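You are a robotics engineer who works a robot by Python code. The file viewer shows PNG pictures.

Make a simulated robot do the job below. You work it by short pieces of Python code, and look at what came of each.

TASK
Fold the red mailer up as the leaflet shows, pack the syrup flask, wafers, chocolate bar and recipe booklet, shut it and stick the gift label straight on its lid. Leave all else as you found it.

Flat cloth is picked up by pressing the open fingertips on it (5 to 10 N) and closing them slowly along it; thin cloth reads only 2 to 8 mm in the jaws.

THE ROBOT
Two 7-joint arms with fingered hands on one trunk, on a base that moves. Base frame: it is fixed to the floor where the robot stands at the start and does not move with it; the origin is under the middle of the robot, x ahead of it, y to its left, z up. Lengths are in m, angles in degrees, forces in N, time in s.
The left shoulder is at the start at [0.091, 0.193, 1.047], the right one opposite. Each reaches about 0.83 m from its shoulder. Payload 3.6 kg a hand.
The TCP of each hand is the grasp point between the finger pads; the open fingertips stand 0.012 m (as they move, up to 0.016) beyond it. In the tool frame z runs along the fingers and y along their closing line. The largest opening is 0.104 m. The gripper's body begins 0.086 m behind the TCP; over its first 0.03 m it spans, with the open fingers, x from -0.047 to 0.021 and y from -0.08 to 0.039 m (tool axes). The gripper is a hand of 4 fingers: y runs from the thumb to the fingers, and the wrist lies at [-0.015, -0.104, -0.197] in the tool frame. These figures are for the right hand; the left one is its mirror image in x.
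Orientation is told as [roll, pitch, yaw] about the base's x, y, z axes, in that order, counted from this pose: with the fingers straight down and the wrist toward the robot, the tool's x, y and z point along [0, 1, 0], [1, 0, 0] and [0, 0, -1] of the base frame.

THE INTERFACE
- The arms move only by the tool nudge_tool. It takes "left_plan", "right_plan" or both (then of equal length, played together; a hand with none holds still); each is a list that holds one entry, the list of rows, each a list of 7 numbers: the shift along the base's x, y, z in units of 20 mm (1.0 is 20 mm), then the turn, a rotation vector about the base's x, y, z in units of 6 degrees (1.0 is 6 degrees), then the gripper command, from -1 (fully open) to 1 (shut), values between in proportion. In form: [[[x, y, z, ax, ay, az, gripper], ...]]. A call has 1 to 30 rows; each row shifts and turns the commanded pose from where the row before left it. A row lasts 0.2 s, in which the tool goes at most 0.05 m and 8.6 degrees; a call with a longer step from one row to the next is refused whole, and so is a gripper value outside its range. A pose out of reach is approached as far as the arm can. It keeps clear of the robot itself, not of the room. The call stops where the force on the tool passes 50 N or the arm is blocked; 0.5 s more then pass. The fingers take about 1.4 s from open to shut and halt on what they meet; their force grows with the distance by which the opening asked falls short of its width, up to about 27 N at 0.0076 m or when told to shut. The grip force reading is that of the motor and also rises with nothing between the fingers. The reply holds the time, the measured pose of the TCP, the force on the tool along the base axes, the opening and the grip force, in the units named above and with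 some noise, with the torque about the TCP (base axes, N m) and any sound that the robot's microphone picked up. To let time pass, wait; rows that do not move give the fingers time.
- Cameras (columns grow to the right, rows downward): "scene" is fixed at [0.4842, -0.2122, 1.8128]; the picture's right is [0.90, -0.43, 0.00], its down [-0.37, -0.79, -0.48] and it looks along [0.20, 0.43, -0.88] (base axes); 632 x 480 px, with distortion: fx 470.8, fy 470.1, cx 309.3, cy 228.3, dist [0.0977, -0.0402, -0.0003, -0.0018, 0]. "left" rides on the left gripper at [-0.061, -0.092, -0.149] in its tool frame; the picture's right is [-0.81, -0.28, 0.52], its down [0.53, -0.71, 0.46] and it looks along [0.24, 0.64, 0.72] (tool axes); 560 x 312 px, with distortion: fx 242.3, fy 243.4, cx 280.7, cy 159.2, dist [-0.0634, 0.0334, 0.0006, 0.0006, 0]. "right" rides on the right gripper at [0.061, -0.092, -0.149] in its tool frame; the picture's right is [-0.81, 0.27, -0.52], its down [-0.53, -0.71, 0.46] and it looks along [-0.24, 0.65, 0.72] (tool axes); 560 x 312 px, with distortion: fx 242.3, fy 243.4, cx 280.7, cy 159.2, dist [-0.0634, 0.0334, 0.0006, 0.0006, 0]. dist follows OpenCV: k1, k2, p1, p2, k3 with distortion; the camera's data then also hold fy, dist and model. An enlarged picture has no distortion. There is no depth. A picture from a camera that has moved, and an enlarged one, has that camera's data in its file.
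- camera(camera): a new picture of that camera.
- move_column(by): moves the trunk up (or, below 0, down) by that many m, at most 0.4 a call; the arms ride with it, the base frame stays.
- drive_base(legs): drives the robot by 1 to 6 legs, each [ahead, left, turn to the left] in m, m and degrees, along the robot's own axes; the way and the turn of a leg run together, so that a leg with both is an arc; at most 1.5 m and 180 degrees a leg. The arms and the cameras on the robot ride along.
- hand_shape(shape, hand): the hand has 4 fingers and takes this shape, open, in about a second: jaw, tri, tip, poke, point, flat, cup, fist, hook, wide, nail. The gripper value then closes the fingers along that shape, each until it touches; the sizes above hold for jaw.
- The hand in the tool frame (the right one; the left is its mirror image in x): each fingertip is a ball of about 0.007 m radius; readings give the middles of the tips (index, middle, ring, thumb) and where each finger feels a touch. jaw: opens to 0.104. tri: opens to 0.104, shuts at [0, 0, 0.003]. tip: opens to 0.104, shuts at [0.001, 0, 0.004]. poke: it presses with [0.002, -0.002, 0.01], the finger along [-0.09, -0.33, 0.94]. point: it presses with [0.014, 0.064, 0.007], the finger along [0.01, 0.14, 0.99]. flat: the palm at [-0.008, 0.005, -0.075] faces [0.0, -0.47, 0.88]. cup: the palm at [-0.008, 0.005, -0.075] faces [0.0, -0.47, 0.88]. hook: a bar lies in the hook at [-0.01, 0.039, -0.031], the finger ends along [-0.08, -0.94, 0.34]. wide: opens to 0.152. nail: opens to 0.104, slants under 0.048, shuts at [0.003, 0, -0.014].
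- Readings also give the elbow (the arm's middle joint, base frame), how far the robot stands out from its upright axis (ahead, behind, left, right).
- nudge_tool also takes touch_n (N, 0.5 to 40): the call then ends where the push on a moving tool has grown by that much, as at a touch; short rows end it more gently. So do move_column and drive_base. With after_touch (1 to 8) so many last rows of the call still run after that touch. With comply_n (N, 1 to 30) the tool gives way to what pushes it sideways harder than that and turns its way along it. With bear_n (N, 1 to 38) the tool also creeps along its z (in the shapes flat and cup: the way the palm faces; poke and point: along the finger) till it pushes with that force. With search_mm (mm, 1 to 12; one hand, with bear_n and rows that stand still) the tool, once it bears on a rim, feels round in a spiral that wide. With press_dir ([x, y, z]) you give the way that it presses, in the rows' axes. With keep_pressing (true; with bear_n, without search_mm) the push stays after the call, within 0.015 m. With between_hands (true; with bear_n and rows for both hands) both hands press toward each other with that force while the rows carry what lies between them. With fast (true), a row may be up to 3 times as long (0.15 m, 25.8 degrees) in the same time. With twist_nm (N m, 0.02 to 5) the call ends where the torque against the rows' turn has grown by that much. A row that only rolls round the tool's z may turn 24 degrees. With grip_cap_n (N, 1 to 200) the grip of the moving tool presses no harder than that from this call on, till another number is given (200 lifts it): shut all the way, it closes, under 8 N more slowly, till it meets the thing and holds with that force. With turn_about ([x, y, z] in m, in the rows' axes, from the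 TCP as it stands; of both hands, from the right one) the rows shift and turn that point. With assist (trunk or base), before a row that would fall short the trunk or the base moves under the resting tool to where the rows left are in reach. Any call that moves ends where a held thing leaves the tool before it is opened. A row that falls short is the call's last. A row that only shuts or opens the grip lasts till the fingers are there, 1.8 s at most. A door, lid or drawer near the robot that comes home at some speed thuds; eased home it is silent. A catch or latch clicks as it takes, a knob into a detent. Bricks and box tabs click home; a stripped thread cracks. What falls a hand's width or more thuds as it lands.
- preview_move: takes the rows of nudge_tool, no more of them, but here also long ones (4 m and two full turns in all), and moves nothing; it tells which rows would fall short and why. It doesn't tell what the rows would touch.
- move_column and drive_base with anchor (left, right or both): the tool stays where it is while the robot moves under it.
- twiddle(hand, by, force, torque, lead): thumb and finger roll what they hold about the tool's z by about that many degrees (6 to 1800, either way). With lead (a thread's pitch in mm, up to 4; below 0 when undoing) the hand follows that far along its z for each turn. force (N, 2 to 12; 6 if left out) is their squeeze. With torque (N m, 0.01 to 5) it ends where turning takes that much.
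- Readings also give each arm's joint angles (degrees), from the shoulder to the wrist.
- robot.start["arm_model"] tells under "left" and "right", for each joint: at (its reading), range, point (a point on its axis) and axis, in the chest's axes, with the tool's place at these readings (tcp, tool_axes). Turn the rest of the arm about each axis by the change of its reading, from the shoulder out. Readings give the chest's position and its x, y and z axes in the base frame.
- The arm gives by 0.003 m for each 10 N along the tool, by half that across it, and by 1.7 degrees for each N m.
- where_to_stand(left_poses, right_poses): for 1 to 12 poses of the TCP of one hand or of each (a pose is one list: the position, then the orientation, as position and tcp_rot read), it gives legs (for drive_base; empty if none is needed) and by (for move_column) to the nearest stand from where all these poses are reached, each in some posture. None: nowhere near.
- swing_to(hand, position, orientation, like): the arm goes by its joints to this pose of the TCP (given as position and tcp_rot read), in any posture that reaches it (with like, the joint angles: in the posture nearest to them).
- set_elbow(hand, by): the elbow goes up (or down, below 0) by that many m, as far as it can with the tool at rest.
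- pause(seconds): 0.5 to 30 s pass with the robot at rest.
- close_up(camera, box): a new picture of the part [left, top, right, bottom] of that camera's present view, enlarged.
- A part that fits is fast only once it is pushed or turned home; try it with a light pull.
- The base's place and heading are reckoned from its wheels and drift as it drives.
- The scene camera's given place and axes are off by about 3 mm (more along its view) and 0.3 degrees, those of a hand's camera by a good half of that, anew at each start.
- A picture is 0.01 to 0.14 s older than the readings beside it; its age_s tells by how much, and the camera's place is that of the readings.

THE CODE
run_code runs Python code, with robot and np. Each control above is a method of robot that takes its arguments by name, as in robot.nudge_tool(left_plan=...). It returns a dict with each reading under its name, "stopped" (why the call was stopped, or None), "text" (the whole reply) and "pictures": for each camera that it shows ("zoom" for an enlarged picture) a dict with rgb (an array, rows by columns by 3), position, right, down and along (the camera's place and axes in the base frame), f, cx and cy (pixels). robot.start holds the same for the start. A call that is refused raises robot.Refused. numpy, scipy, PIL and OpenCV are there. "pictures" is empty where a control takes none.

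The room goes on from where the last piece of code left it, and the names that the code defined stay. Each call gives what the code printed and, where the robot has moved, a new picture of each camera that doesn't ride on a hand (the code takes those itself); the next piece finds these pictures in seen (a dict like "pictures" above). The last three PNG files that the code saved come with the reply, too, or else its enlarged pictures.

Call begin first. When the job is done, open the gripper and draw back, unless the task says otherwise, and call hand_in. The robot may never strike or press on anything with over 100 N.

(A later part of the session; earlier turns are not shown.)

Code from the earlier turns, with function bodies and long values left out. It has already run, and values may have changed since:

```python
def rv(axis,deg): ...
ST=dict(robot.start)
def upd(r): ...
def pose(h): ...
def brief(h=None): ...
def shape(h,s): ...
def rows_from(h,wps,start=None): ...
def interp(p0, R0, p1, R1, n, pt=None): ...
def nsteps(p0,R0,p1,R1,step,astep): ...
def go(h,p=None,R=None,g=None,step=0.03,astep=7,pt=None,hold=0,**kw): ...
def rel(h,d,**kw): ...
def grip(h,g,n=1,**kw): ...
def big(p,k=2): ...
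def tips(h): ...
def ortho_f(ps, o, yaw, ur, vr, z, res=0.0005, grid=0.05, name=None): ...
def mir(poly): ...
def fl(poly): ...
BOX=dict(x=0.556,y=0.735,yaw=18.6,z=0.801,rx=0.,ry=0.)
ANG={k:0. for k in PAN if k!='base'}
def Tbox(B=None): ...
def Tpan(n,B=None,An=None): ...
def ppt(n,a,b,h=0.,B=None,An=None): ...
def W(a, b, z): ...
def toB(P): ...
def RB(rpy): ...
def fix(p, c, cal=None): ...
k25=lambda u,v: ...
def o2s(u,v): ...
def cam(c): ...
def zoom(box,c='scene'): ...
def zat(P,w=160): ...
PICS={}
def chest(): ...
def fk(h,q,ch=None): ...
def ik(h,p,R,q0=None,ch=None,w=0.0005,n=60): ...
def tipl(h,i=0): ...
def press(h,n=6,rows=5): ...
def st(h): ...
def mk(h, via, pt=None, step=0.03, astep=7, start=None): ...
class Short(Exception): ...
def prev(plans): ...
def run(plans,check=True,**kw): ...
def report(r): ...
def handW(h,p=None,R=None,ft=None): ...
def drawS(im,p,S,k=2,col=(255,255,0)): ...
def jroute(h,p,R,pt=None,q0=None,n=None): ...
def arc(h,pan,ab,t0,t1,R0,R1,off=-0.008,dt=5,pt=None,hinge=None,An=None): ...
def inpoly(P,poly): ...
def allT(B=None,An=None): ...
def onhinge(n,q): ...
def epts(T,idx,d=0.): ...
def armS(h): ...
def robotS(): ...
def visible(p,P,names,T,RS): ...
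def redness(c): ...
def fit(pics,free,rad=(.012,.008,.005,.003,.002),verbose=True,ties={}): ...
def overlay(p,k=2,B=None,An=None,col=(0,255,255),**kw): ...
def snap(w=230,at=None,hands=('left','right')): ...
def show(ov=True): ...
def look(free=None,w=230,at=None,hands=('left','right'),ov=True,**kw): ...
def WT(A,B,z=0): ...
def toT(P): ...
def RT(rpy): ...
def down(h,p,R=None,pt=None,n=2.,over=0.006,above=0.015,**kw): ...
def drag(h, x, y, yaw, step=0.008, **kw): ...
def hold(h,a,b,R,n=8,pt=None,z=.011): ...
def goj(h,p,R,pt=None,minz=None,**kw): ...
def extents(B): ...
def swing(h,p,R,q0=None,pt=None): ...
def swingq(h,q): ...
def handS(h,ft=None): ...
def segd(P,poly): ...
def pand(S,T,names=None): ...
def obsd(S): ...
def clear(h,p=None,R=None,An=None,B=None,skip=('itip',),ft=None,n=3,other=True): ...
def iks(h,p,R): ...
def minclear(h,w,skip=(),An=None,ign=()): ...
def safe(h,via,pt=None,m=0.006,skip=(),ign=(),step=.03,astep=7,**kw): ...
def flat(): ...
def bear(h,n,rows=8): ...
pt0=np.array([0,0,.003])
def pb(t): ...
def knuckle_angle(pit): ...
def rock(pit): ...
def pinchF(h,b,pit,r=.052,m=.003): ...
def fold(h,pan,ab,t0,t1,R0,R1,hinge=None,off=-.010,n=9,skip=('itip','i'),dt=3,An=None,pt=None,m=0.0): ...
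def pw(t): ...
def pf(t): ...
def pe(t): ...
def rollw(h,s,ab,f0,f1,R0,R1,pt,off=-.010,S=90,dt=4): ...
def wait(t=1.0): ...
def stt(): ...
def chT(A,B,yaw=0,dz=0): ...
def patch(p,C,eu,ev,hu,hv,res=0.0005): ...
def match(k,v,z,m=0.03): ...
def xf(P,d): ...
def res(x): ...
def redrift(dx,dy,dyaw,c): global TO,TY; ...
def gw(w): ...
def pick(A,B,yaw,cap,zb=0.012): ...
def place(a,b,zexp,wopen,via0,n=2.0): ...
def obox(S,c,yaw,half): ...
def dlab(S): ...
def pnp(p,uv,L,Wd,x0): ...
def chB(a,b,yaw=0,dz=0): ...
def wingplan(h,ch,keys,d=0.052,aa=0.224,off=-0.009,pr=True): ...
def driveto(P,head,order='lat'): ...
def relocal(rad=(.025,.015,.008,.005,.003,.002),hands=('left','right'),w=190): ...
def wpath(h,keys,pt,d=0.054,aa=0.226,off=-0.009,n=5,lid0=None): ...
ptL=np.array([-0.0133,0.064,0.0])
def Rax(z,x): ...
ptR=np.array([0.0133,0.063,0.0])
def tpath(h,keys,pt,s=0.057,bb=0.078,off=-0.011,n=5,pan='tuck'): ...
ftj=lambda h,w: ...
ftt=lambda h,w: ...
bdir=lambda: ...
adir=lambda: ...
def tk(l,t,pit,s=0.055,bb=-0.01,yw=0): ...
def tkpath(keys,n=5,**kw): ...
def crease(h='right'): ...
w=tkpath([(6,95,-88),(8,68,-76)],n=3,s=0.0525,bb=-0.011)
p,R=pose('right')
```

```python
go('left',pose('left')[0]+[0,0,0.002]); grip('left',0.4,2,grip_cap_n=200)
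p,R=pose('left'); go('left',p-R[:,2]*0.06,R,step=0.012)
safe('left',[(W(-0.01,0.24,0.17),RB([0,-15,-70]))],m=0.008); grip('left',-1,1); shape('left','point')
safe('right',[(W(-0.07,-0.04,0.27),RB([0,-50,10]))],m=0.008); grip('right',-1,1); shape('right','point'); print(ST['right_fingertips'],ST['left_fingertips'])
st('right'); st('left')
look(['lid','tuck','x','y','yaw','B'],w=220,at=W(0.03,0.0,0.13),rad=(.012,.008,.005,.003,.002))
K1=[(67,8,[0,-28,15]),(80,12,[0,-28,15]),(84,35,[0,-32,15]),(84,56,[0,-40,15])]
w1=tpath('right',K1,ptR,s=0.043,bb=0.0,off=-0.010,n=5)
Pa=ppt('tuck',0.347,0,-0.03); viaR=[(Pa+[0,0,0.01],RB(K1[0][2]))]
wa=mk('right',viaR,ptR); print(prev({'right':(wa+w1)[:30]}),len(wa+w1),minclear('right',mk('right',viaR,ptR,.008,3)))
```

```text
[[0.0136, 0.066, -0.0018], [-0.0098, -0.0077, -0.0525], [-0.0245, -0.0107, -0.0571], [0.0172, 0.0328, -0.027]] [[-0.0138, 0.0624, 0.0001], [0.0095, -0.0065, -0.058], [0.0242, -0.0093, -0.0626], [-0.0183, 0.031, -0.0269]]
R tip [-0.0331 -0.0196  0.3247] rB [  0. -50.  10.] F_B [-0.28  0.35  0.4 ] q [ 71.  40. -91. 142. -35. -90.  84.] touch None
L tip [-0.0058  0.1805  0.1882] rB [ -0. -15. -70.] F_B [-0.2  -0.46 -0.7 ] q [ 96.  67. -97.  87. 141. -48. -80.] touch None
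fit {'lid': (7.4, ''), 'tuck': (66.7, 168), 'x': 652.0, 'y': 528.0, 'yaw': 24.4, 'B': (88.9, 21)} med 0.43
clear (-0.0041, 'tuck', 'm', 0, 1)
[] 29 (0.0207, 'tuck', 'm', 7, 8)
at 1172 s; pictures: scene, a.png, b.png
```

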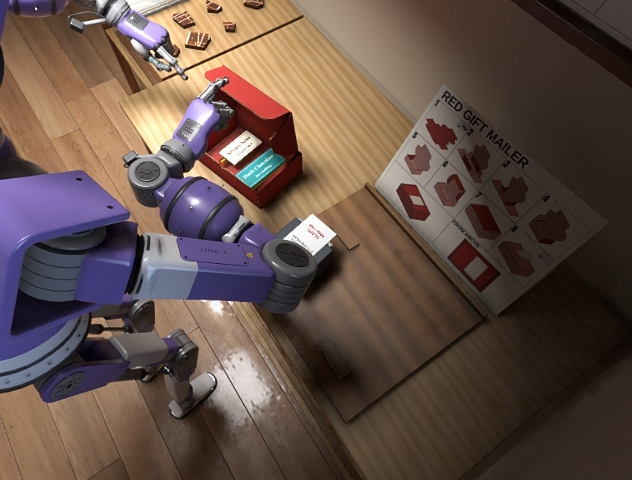

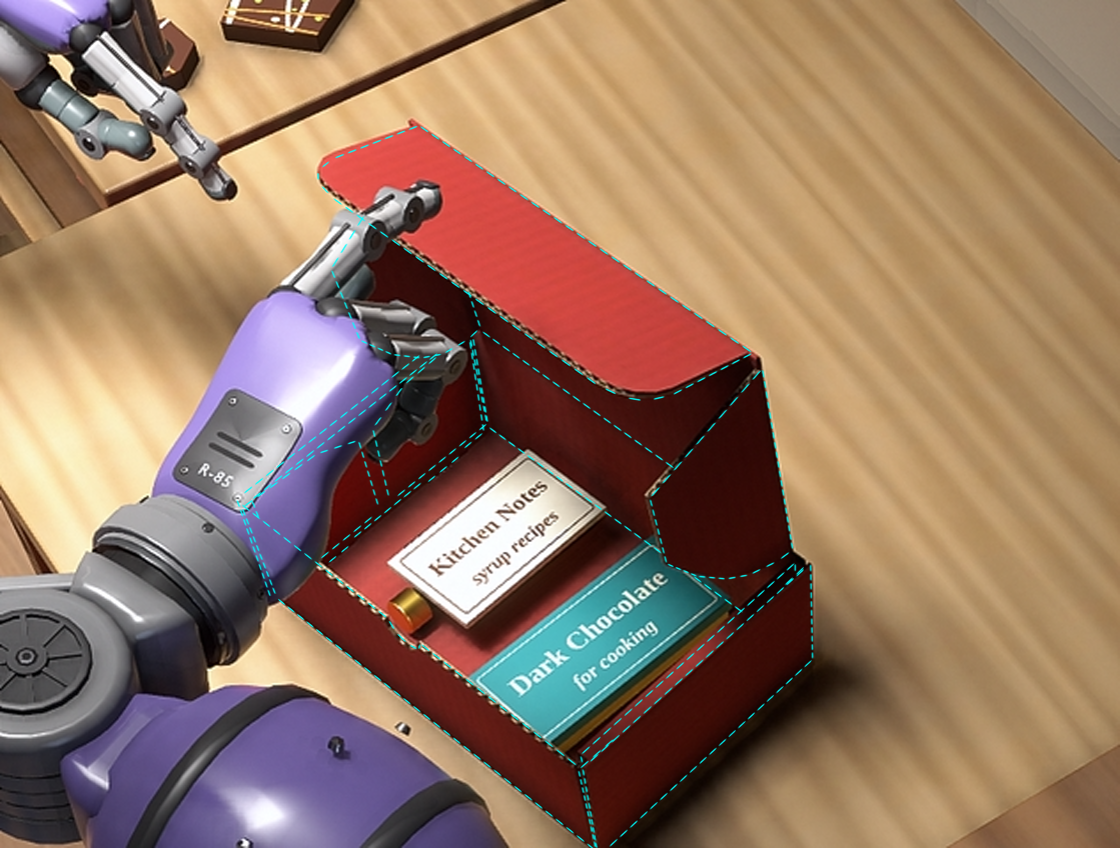

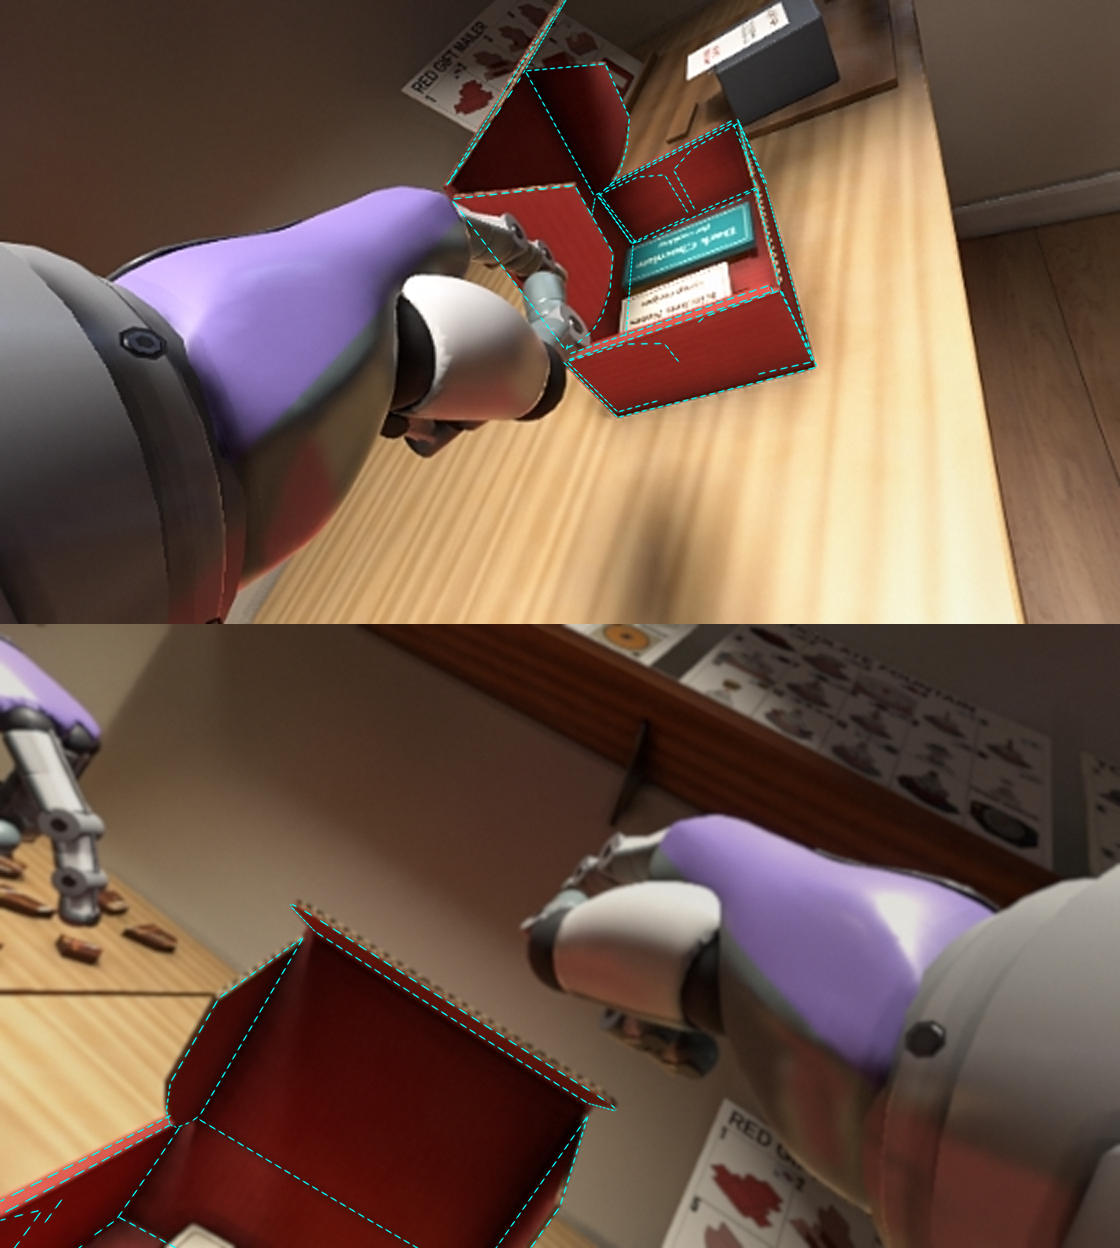

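```python
ptR=np.array([0.0136,0.065,-0.001])
K1=[(67,7.5,[0,-14,20]),(80,12,[0,-16,20]),(84,35,[0,-28,18])]
w1=tpath('right',K1,ptR,s=0.048,bb=0.0,off=-0.010,n=4)
Pa=ppt('tuck',0.352,0,-0.028); viaR=[(Pa,RB(K1[0][2]))]
wa=mk('right',viaR,ptR); print(prev({'right':(wa+w1)[:30]}),minclear('right',mk('right',viaR,ptR,.008,3)))
safe('right',viaR,pt=ptR,m=0.008)
go('right',w1[0][0],w1[0][1],step=0.005)
r=run({'right':w1},touch_n=8); st('right')
ANG.update(tuck=84,lid=35)
look(['lid','tuck','x','y','yaw','B'],w=220,at=W(0.0,0.0,0.1),rad=(.02,.012,.008,.005,.003,.002))
print(np.linalg.inv(Tpan('tuck'))@np.r_[tips('right')[0],1])
```

```text
clear (0.0044, 'tuck', 'm', 0, 1)
[] (0.0195, 'tuck', 'm', 12, 13)
R tip [-0.0528 -0.0008  0.1892] rB [  0. -29.  18.] F_B [ 0.05 -0.13  2.2 ] q [ 66.  43. -91. 138. -18. -78.  82.] touch [[0.0126, 0.0625, 0.0057], None, None, None]
fit {'lid': (34.0, 43), 'tuck': (81.3, 162), 'x': 651.6, 'y': 528.4, 'yaw': 24.2, 'B': (89.7, 18)} med 0.43
[ 0.3519 -0.0014 -0.0065  1.    ]
at 1179 s; pictures: scene, a.png, b.png
```

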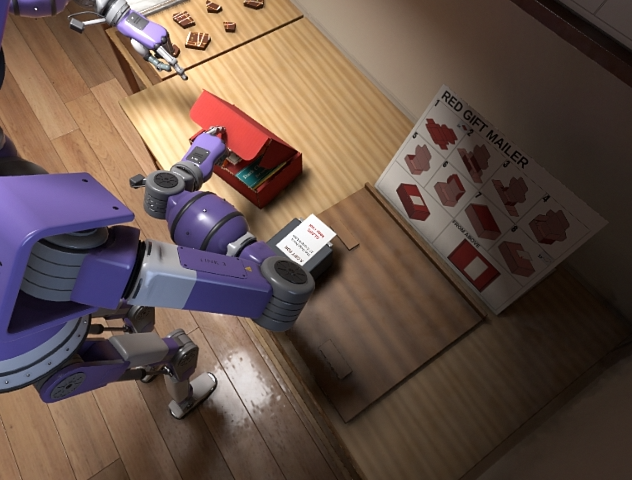

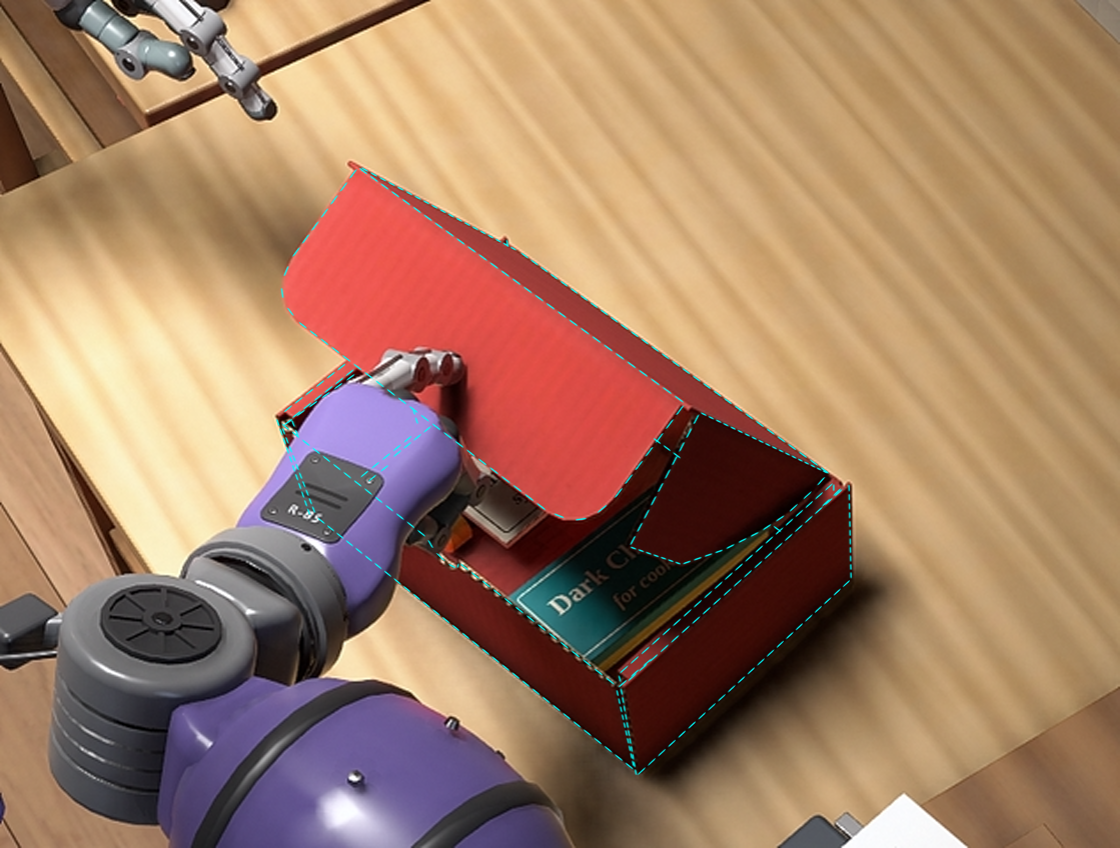

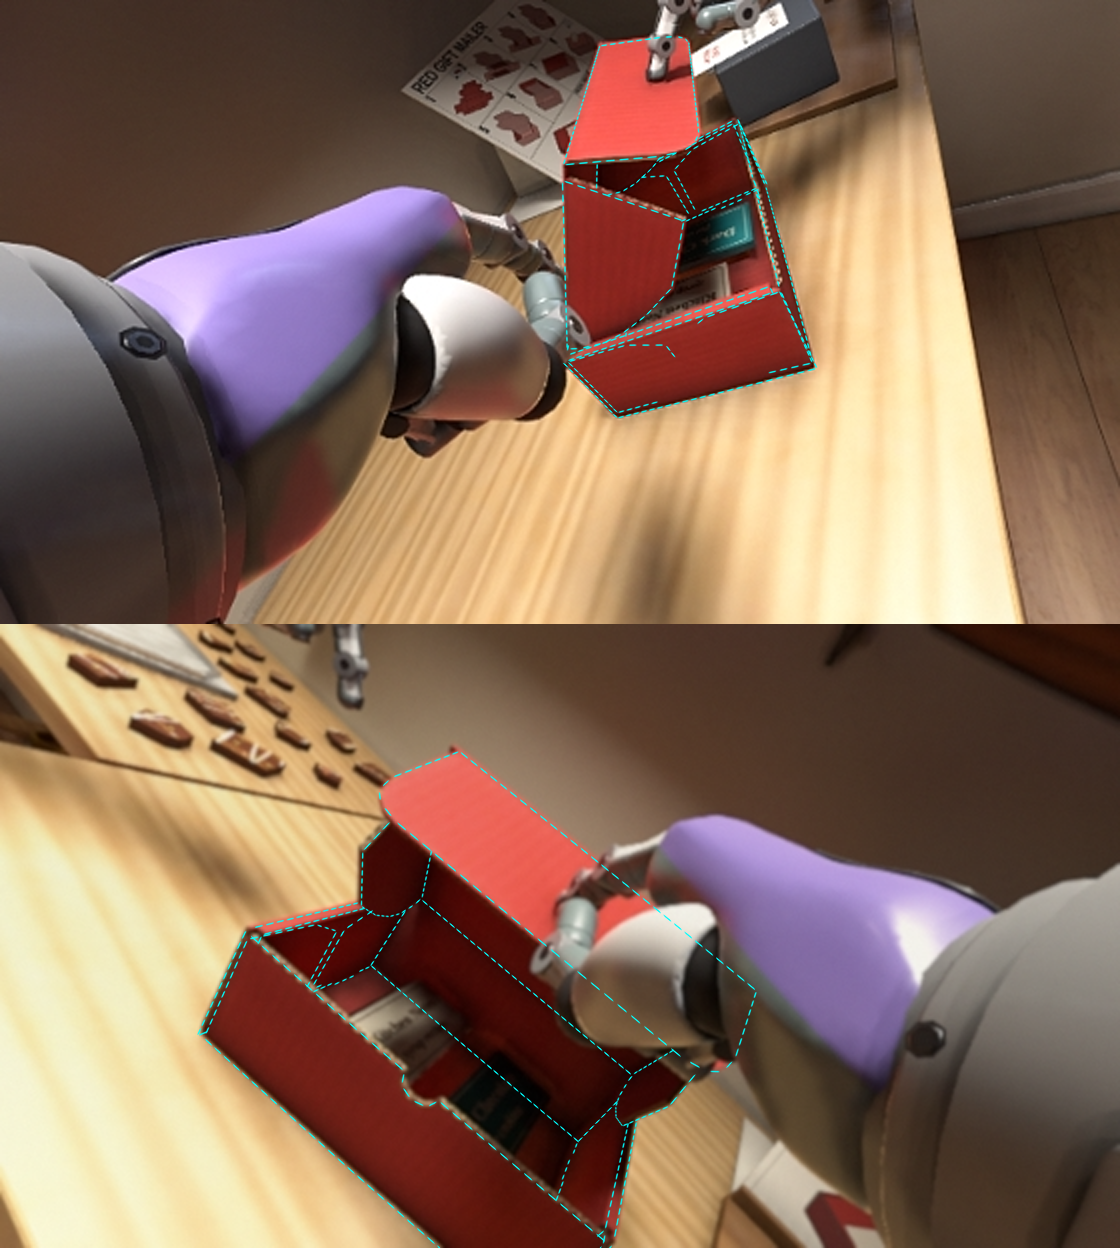

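```python
print(ST['right_fingertips'][0]); 
K2=[(84,35,[0,-29,18]),(84,52,[0,-42,18])]
w2=tpath('right',K2,ptR,s=0.048,bb=0.0,off=-0.010,n=4)
r=run({'right':w2},touch_n=8); st('right')
ANG.update(tuck=82,lid=51)
look(['lid','tuck','x','y','yaw','B'],w=200,at=W(0.0,0.0,0.08),rad=(.012,.008,.005,.003,.002))
print(np.linalg.inv(Tpan('tuck'))@np.r_[tips('right')[0],1])
for rp in ([0,-20,-70],[0,-15,-80],[0,-25,-85]):
    RLp=RB(rp)
    for l in (ANG['lid'],60,72,90):
        An=dict(ANG,lid=l); P=ppt('lid',0.1543+0.062,0.015,-0.010,An=An); print(rp,round(l),clear('left',P-RLp@ptL,RLp,An=An,n=3),iks('left',P-RLp@ptL,RLp))
```

```text
[0.0141, 0.0629, 0.0002]
clear (0.0177, 'tuck', 'm', 0, 1)
R tip [-0.0835  0.0006  0.1383] rB [ -0. -42.  18.] F_B [-1.15 -0.36  2.4 ] q [  54.   42. -100.  125.  -52.  -74.   96.] touch [[0.0112, 0.0672, 0.0059], None, None, None]
fit {'lid': (49.7, 63), 'tuck': (82.9, 154), 'x': 651.7, 'y': 528.1, 'yaw': 24.3, 'B': (89.6, '')} med 0.37
[ 0.3643  0.001  -0.0031  1.    ]
[0, -20, -70] 50 WL/th:-13 lid/th:-12 tuck/th:23 ([72, 44, -72, 83, 115, -37, -63], 0)
[0, -20, -70] 60 lid/th:-9 WL/th:-9 tuck/th:27 ([71, 45, -72, 84, 115, -36, -63], 0)
[0, -20, -70] 72 lid/th:1 WL/th:1 tuck/th:29 ([69, 45, -72, 84, 115, -35, -64], 0)
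[0, -20, -70] 90 lid/m:5 WL/th:15 TL/th:16 ([67, 45, -71, 83, 115, -35, -67], 0)
[0, -15, -80] 50 lid/th:0 WL/th:0 tuck/th:38 ([77, 38, -71, 72, 115, -52, -69], 0)
[0, -15, -80] 60 WL/th:7 lid/th:7 tuck/th:41 ([76, 39, -72, 74, 115, -51, -69], 0)
[0, -15, -80] 72 lid/m:13 WL/th:14 B/r:37 ([74, 40, -72, 75, 115, -50, -70], 0)
[0, -15, -80] 90 lid/m:9 TL/th:23 IL/th:23 ([72, 39, -72, 74, 115, -49, -72], 0)
[0, -25, -85] 50 lid/th:-6 WL/th:-5 B/r:40 ([68, 31, -54, 58, 118, -65, -86], 0)
[0, -25, -85] 60 lid/th:-2 WL/th:-1 B/r:33 ([67, 32, -54, 60, 118, -64, -86], 0)
[0, -25, -85] 72 lid/th:2 WL/th:2 TL/th:25 ([65, 32, -54, 61, 118, -63, -87], 0)
[0, -25, -85] 90 lid/m:0 TL/th:6 IL/th:6 ([63, 31, -53, 60, 118, -63, -89], 0)
at 1182 s; pictures: scene, a.png, b.png
```

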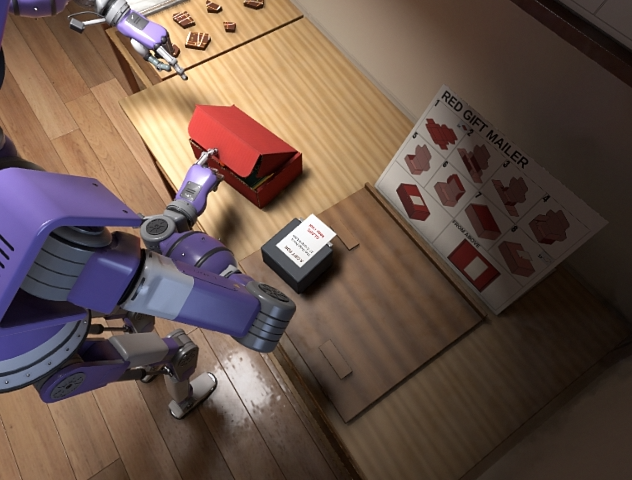

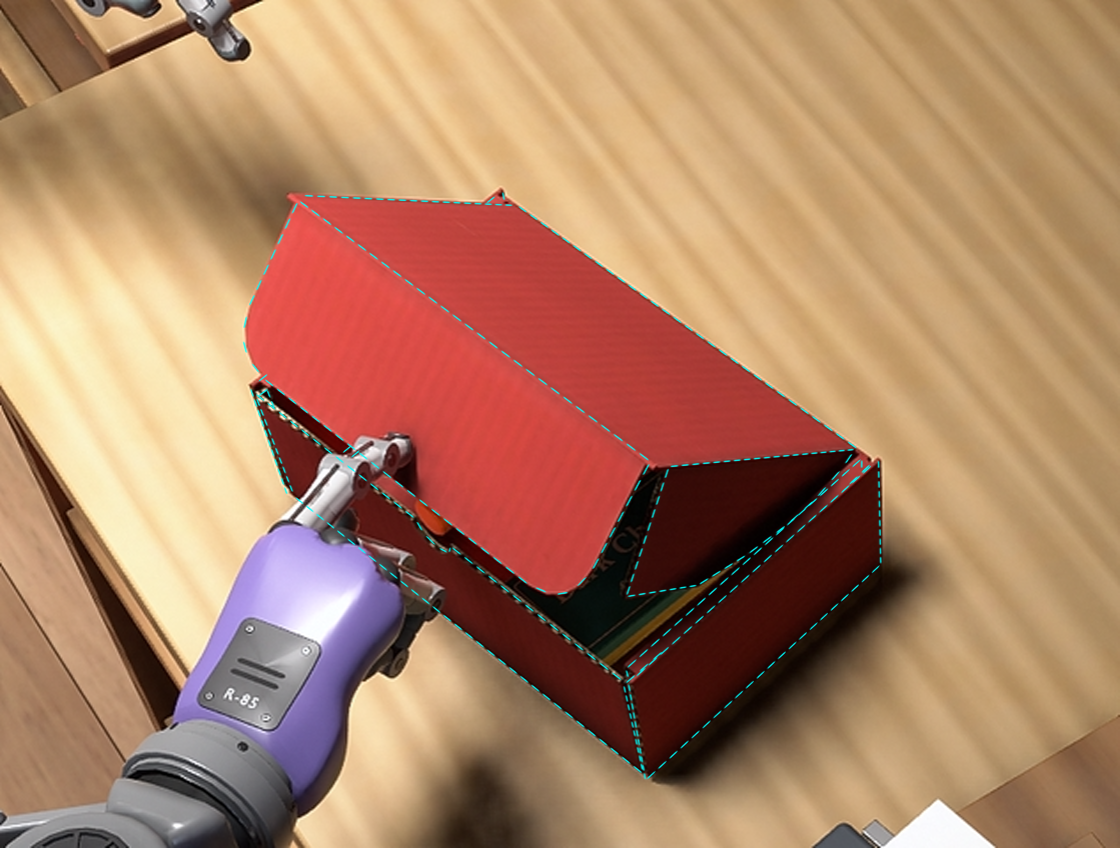

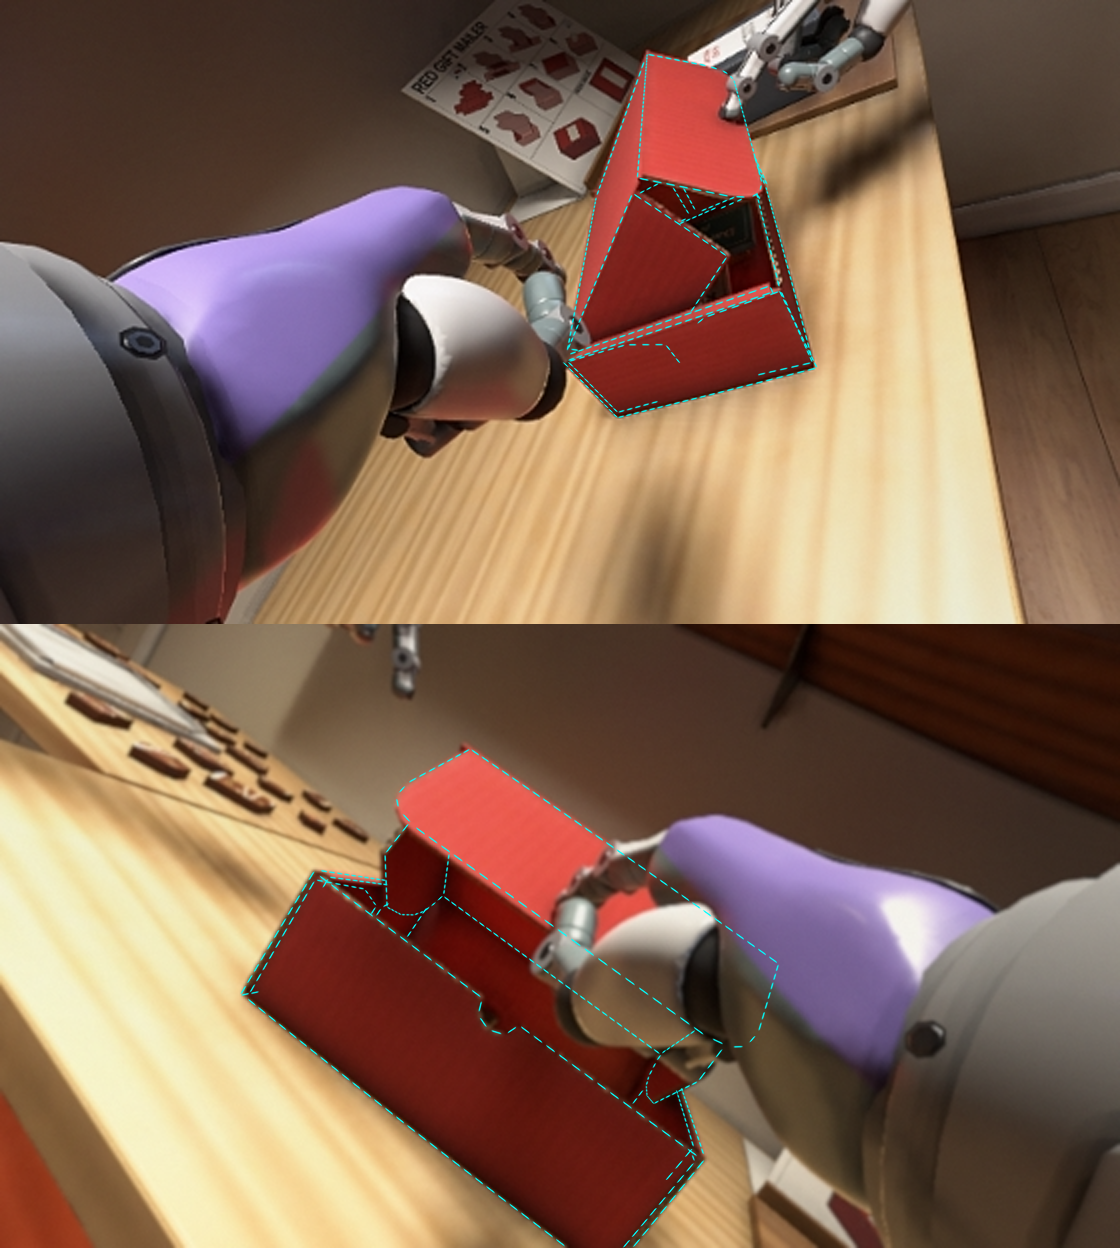

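```python
print(ST['right_fingertips'][0],ST['left_fingertips'][0])
ptL=np.array([-0.0138,0.0624,0.0]); RLp=RB([0,-8,-86])
lidp=lambda l,off=-0.010,d=0.062,bb=0.03: ppt('lid',0.1543+d,bb,off,An=dict(ANG,lid=l))
print(clear('left',lidp(ANG['lid'])-RLp@ptL,RLp,n=3),iks('left',lidp(ANG['lid'])-RLp@ptL,RLp))
safe('left',[(W(0.05,0.15,0.19),RB([0,-10,-80])),(lidp(ANG['lid'],-0.035),RLp)],pt=ptL,m=0.008)
w=[(lidp(ANG['lid'],o)-RLp@ptL,RLp,None) for o in (-0.026,-0.018,-0.012)]+[(lidp(l)-RLp@ptL,RLp,None) for l in np.linspace(ANG['lid'],57,5)]
r=run({'left':w},touch_n=9); st('left'); st('right')
ANG.update(lid=57,tuck=75)
look(['lid','tuck','x','y','yaw','B'],w=200,at=W(0.0,0.0,0.08),rad=(.012,.008,.005,.003,.002))
print(np.linalg.inv(Tpan('tuck'))@np.r_[tips('right')[0],1],np.linalg.inv(Tpan('lid'))@np.r_[tips('left')[0],1])
```

```text
[0.0138, 0.0625, 0.0001] [-0.0138, 0.0624, 0.0001]
lid/ttip:13 WL/th:16 tuck/th:47 ([83, 35, -75, 67, 114, -61, -71], 0)
L tip [0.0308 0.0291 0.1232] rB [  0.  -8. -86.] F_B [2.89 0.56 1.2 ] q [  96.   37. -101.   69.  134.  -49.  -78.] touch [[-0.0176, 0.0665, 0.0054], None, None, None]
R tip [-0.0839  0.0009  0.137 ] rB [ -0. -41.  18.] F_B [-1.17  0.09  0.1 ] q [  54.   42. -100.  125.  -52.  -74.   96.] touch [[0.0112, 0.067, 0.0057], None, None, None]
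fit {'lid': (54.5, 45), 'tuck': (78.0, 166), 'x': 651.7, 'y': 529.1, 'yaw': 24.2, 'B': (89.9, '')} med 0.38
[ 0.3527 -0.0002 -0.0047  1.    ] [ 0.2176  0.0282 -0.009   1.    ]
at 1187 s; pictures: scene, a.png, b.png
```

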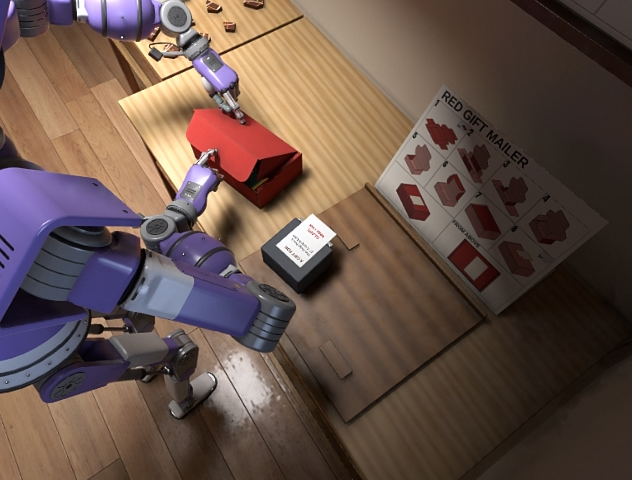

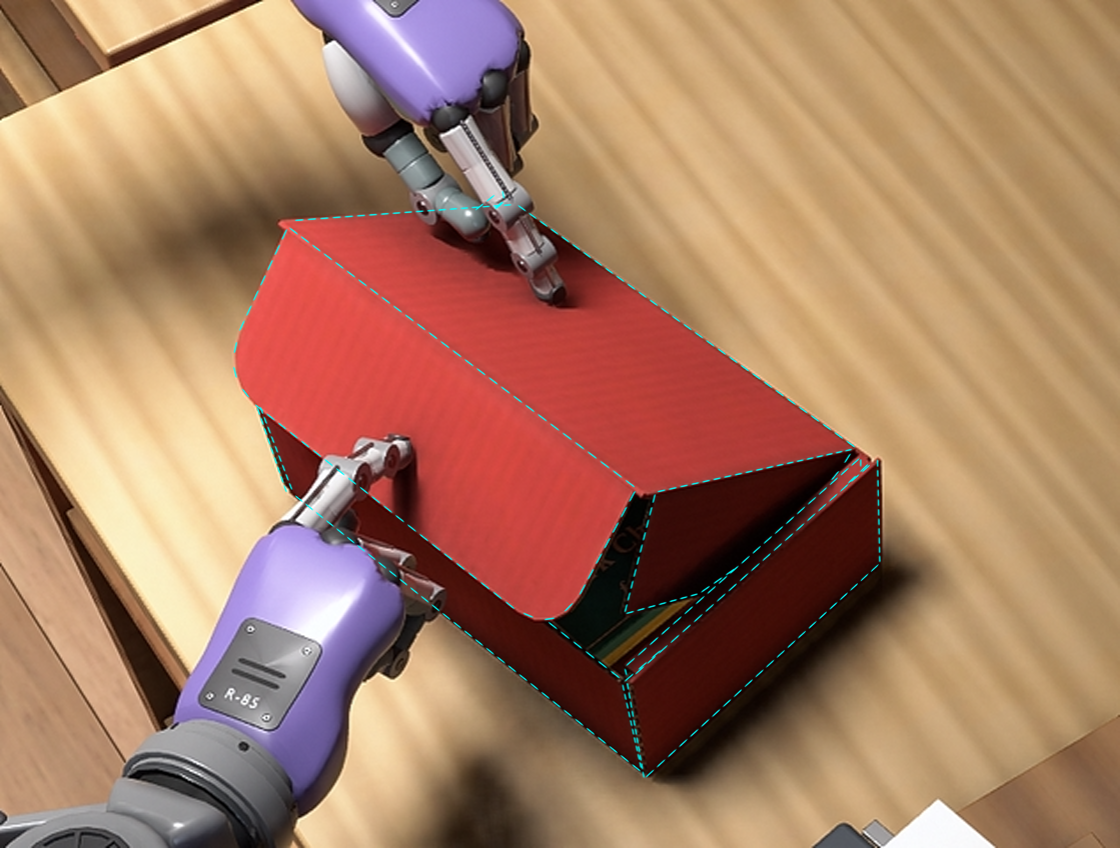

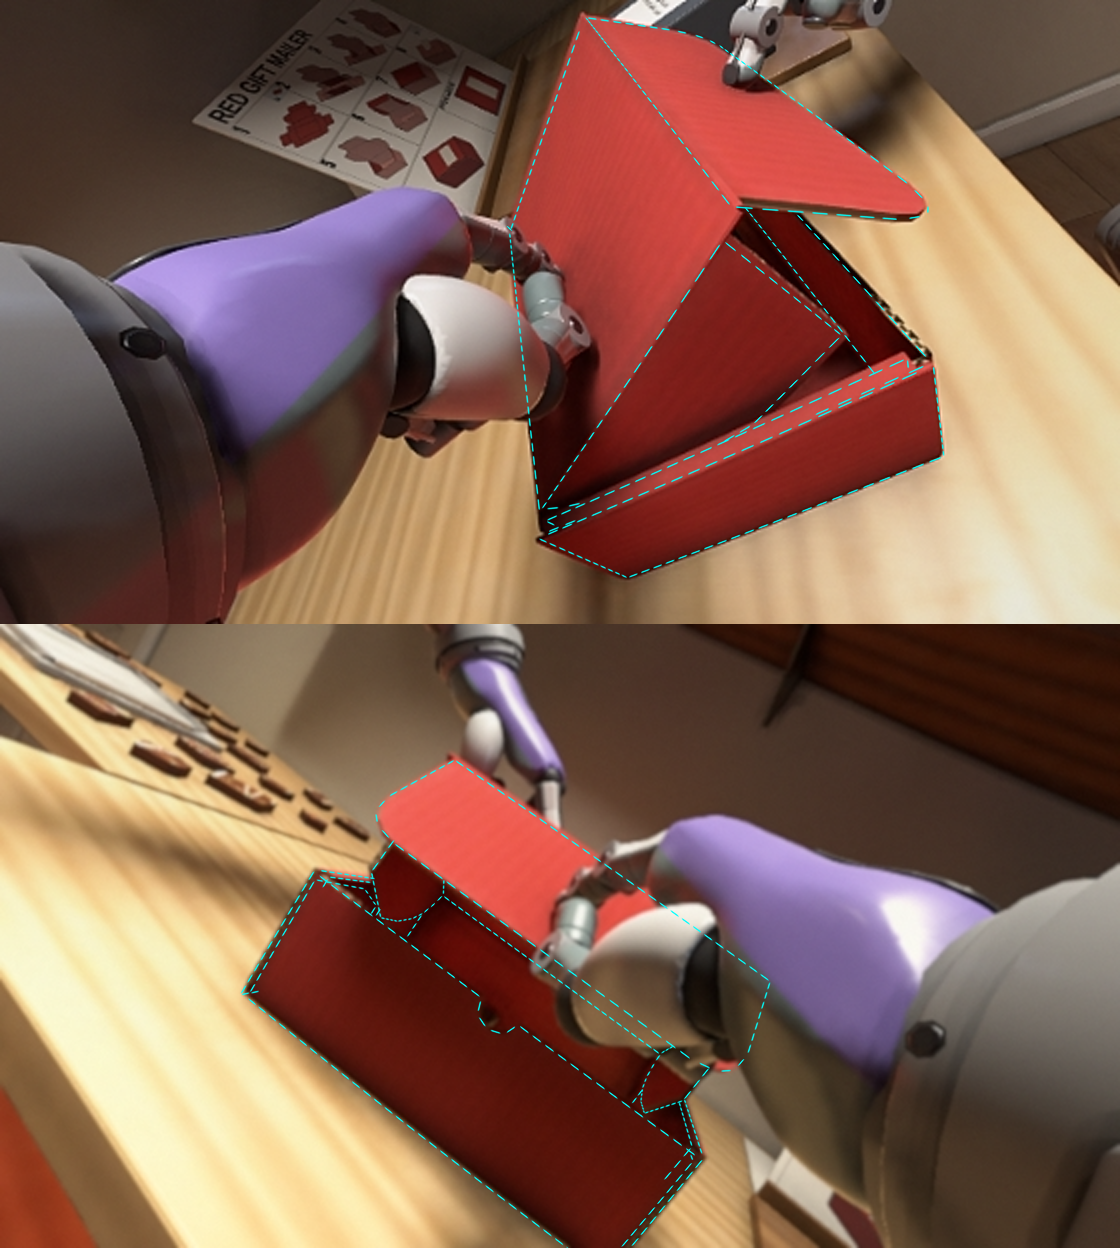

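```python
ptR=np.array([0.0138,0.0625,0.0])
l0=ANG['lid']
w3=tpath('right',[(78,l0,[0,-42,18]),(101,l0,[0,-52,18])],ptR,s=0.047,bb=0.005,off=-0.005,n=3)
r=run({'right':w3[1:]},touch_n=9); st('right'); st('left')
ANG.update(tuck=100)
def tipinfo():
    for b_ in (-0.08,0.08): print('tip',toB(ppt('tuck',0.376,b_,-0.001)).round(4),'rim',toB(ppt('F',-0.1543,b_,0.001)).round(4))
look(['lid','tuck','x','y','yaw','B','F'],w=170,at=W(-0.02,0.0,0.08),rad=(.012,.008,.005,.003,.002)); tipinfo()
print(np.linalg.inv(Tpan('tuck'))@np.r_[tips('right')[0],1],np.linalg.inv(Tpan('lid'))@np.r_[tips('left')[0],1])
```

```text
clear (0.0118, 'tuck', 'm', 0, 1)
R tip [-0.0701  0.0041  0.1275] rB [  0. -52.  18.] F_B [-2.26 -0.63  1.6 ] q [  52.   37. -102.  111.  -68.  -74.  110.] touch [[0.0112, 0.0679, 0.0047], None, None, None]
L tip [0.0274 0.0294 0.1234] rB [  0.  -8. -86.] F_B [1.66 0.02 0.5 ] q [  96.   37. -100.   69.  135.  -50.  -78.] touch [[-0.0177, 0.065, 0.0051], None, None, None]
fit {'lid': (58.4, 49), 'tuck': (89.2, 158), 'x': 658.4, 'y': 533.3, 'yaw': 25.1, 'B': (90.1, ''), 'F': (87.8, 95)} med 0.46
tip [-0.0907 -0.08    0.0972] rim [-0.0783 -0.08    0.079 ]
tip [-0.0907  0.08    0.0972] rim [-0.0783  0.08    0.079 ]
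[ 0.3435  0.0042 -0.0064  1.    ] [ 0.2255  0.028  -0.0084  1.    ]
at 1190 s; pictures: scene, a.png, b.png
```

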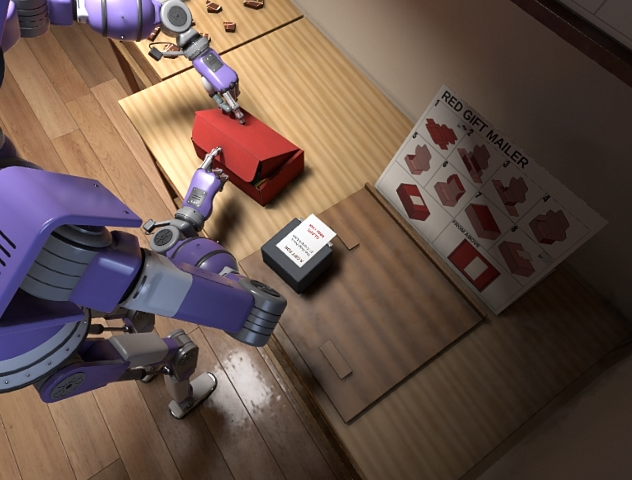

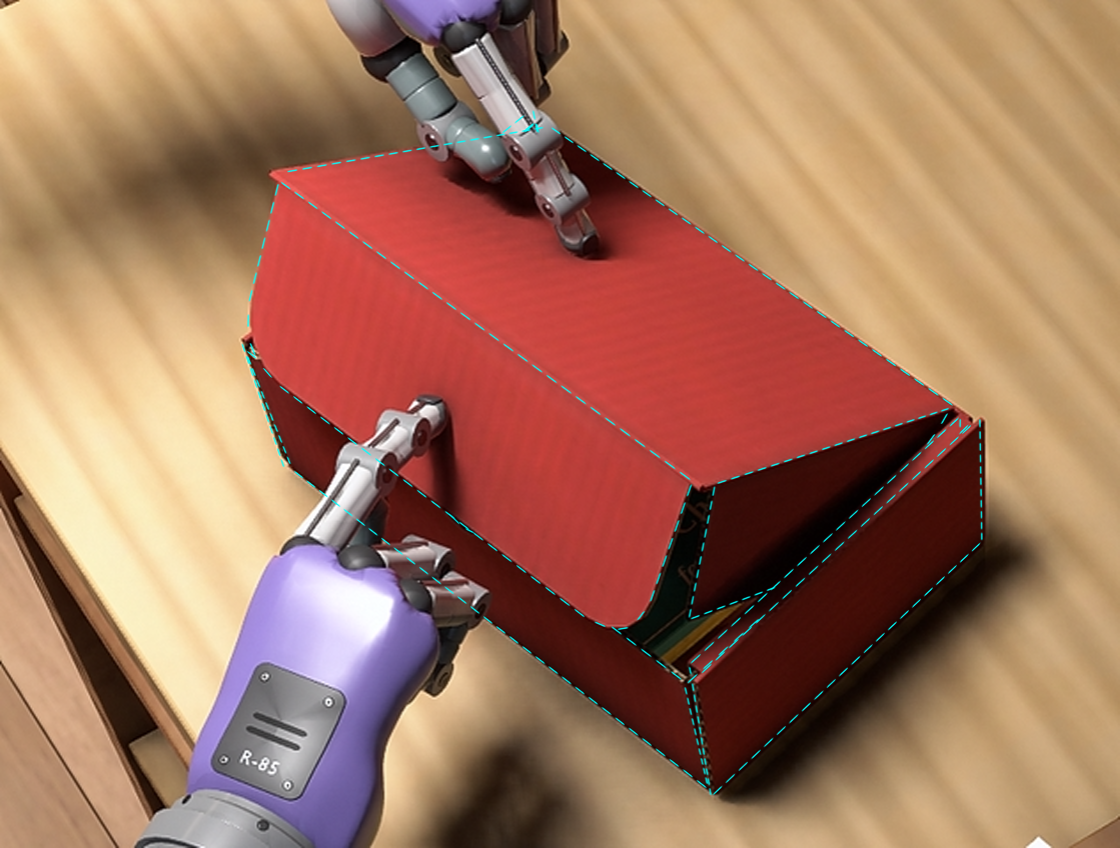

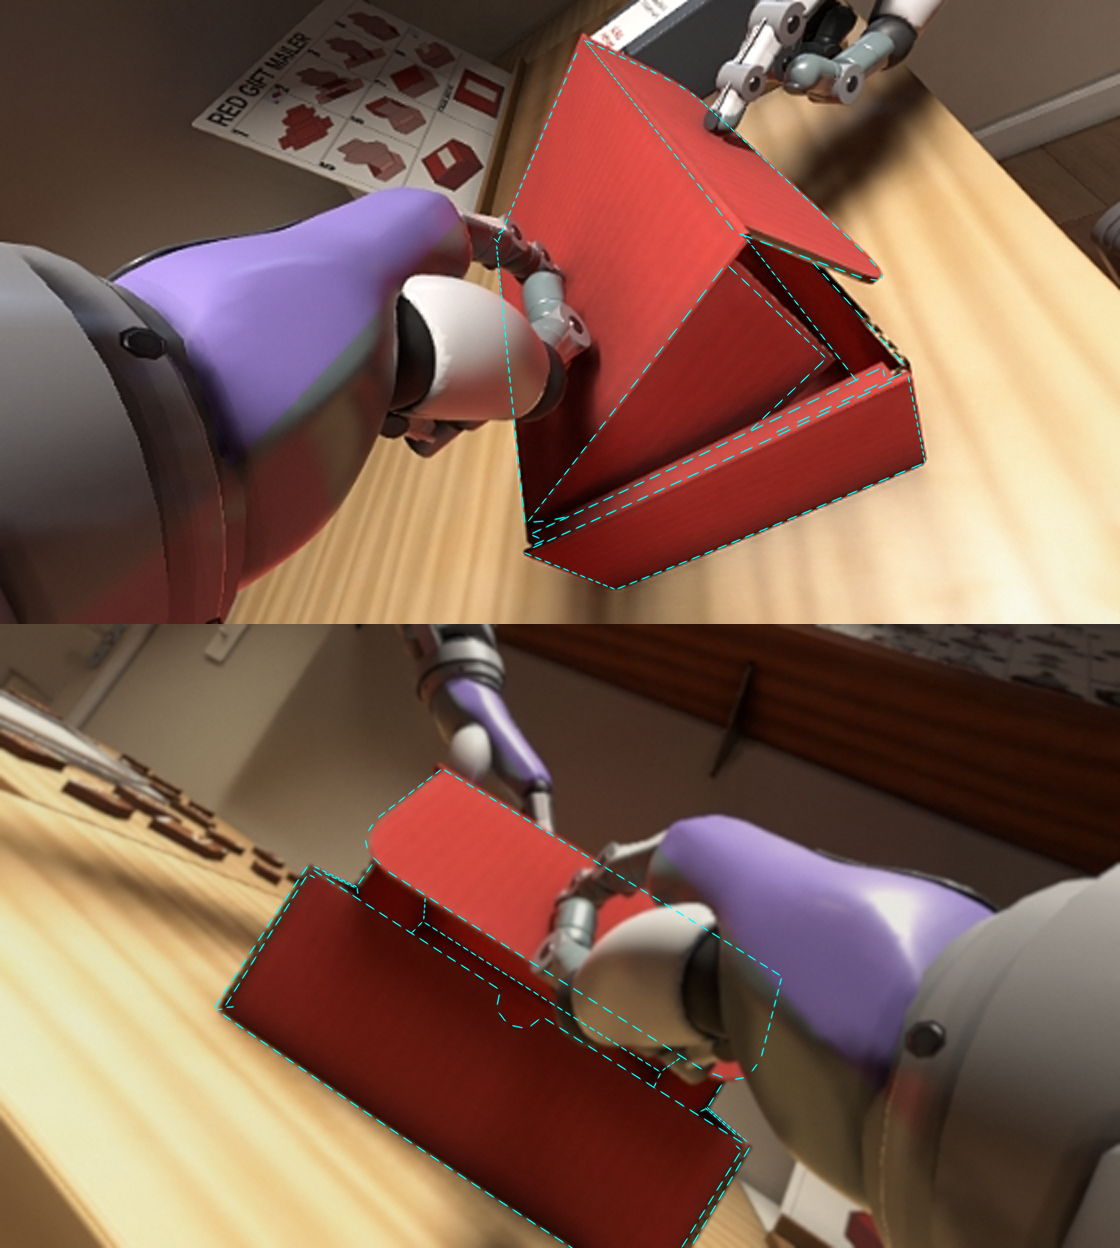

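```python
def chk(w=170):
    snap(w,W(-0.02,0,0.08)); fit(list(PICS.values()),['lid','tuck','x','y','yaw','B','F'],rad=(.008,.005,.003,.002)); tipinfo()
    print((np.linalg.inv(Tpan('tuck'))@np.r_[tips('right')[0],1]).round(4),(np.linalg.inv(Tpan('lid'))@np.r_[tips('left')[0],1]).round(4))
go('left',pose('left')[0]-adir()*0.001-[0,0,0.001])
for i in range(2):
    p,R=pose('right'); r=go('right',p+adir()*0.0065,R,step=0.0022); st('right'); st('left'); ANG['tuck']+=6; chk()
show()
```

```text
R tip [-0.0751  0.0044  0.128 ] rB [  0. -53.  17.] F_B [-5.81 -0.15  0.9 ] q [  52.   37. -102.  110.  -68.  -73.  110.] touch [[0.0111, 0.0681, 0.0062], None, None, None]
L tip [0.0208 0.0283 0.1243] rB [  0.  -9. -87.] F_B [3.4  1.83 3.7 ] q [  96.   37. -100.   69.  135.  -49.  -78.] touch [[-0.0181, 0.0676, 0.0047], None, None, None]
fit {'lid': (57.7, 48), 'tuck': (97.1, 161), 'x': 658.5, 'y': 533.2, 'yaw': 25.1, 'B': (90.3, ''), 'F': (89.6, 116)} med 0.56
tip [-0.0824 -0.08    0.0933] rim [-0.0759 -0.08    0.079 ]
tip [-0.0824  0.08    0.0933] rim [-0.0759  0.08    0.079 ]
[ 0.3415  0.0046 -0.009   1.    ] [ 0.225   0.0285 -0.0093  1.    ]
R tip [-0.0668  0.0048  0.1279] rB [  0. -53.  17.] F_B [-5.99 -0.07 -1.6 ] q [  53.   37. -101.  110.  -67.  -72.  111.] touch [[0.0102, 0.0681, 0.0051], None, None, None]
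L tip [0.0202 0.028  0.1243] rB [  0.  -9. -86.] F_B [5.08 0.94 4.1 ] q [  96.   37. -100.   69.  135.  -49.  -78.] touch [[-0.018, 0.0666, 0.005], None, None, None]
fit {'lid': (57.4, 48), 'tuck': (103.0, 137), 'x': 658.3, 'y': 532.8, 'yaw': 25.1, 'B': (89.9, ''), 'F': (89.4, 122)} med 0.57
tip [-0.0747 -0.08    0.0925] rim [-0.0761 -0.08    0.079 ]
tip [-0.0747  0.08    0.0925] rim [-0.0761  0.08    0.079 ]
[ 0.3399  0.0051 -0.0052  1.    ] [ 0.2258  0.0283 -0.0079  1.    ]
at 1193 s; pictures: scene, a.png, b.png
```

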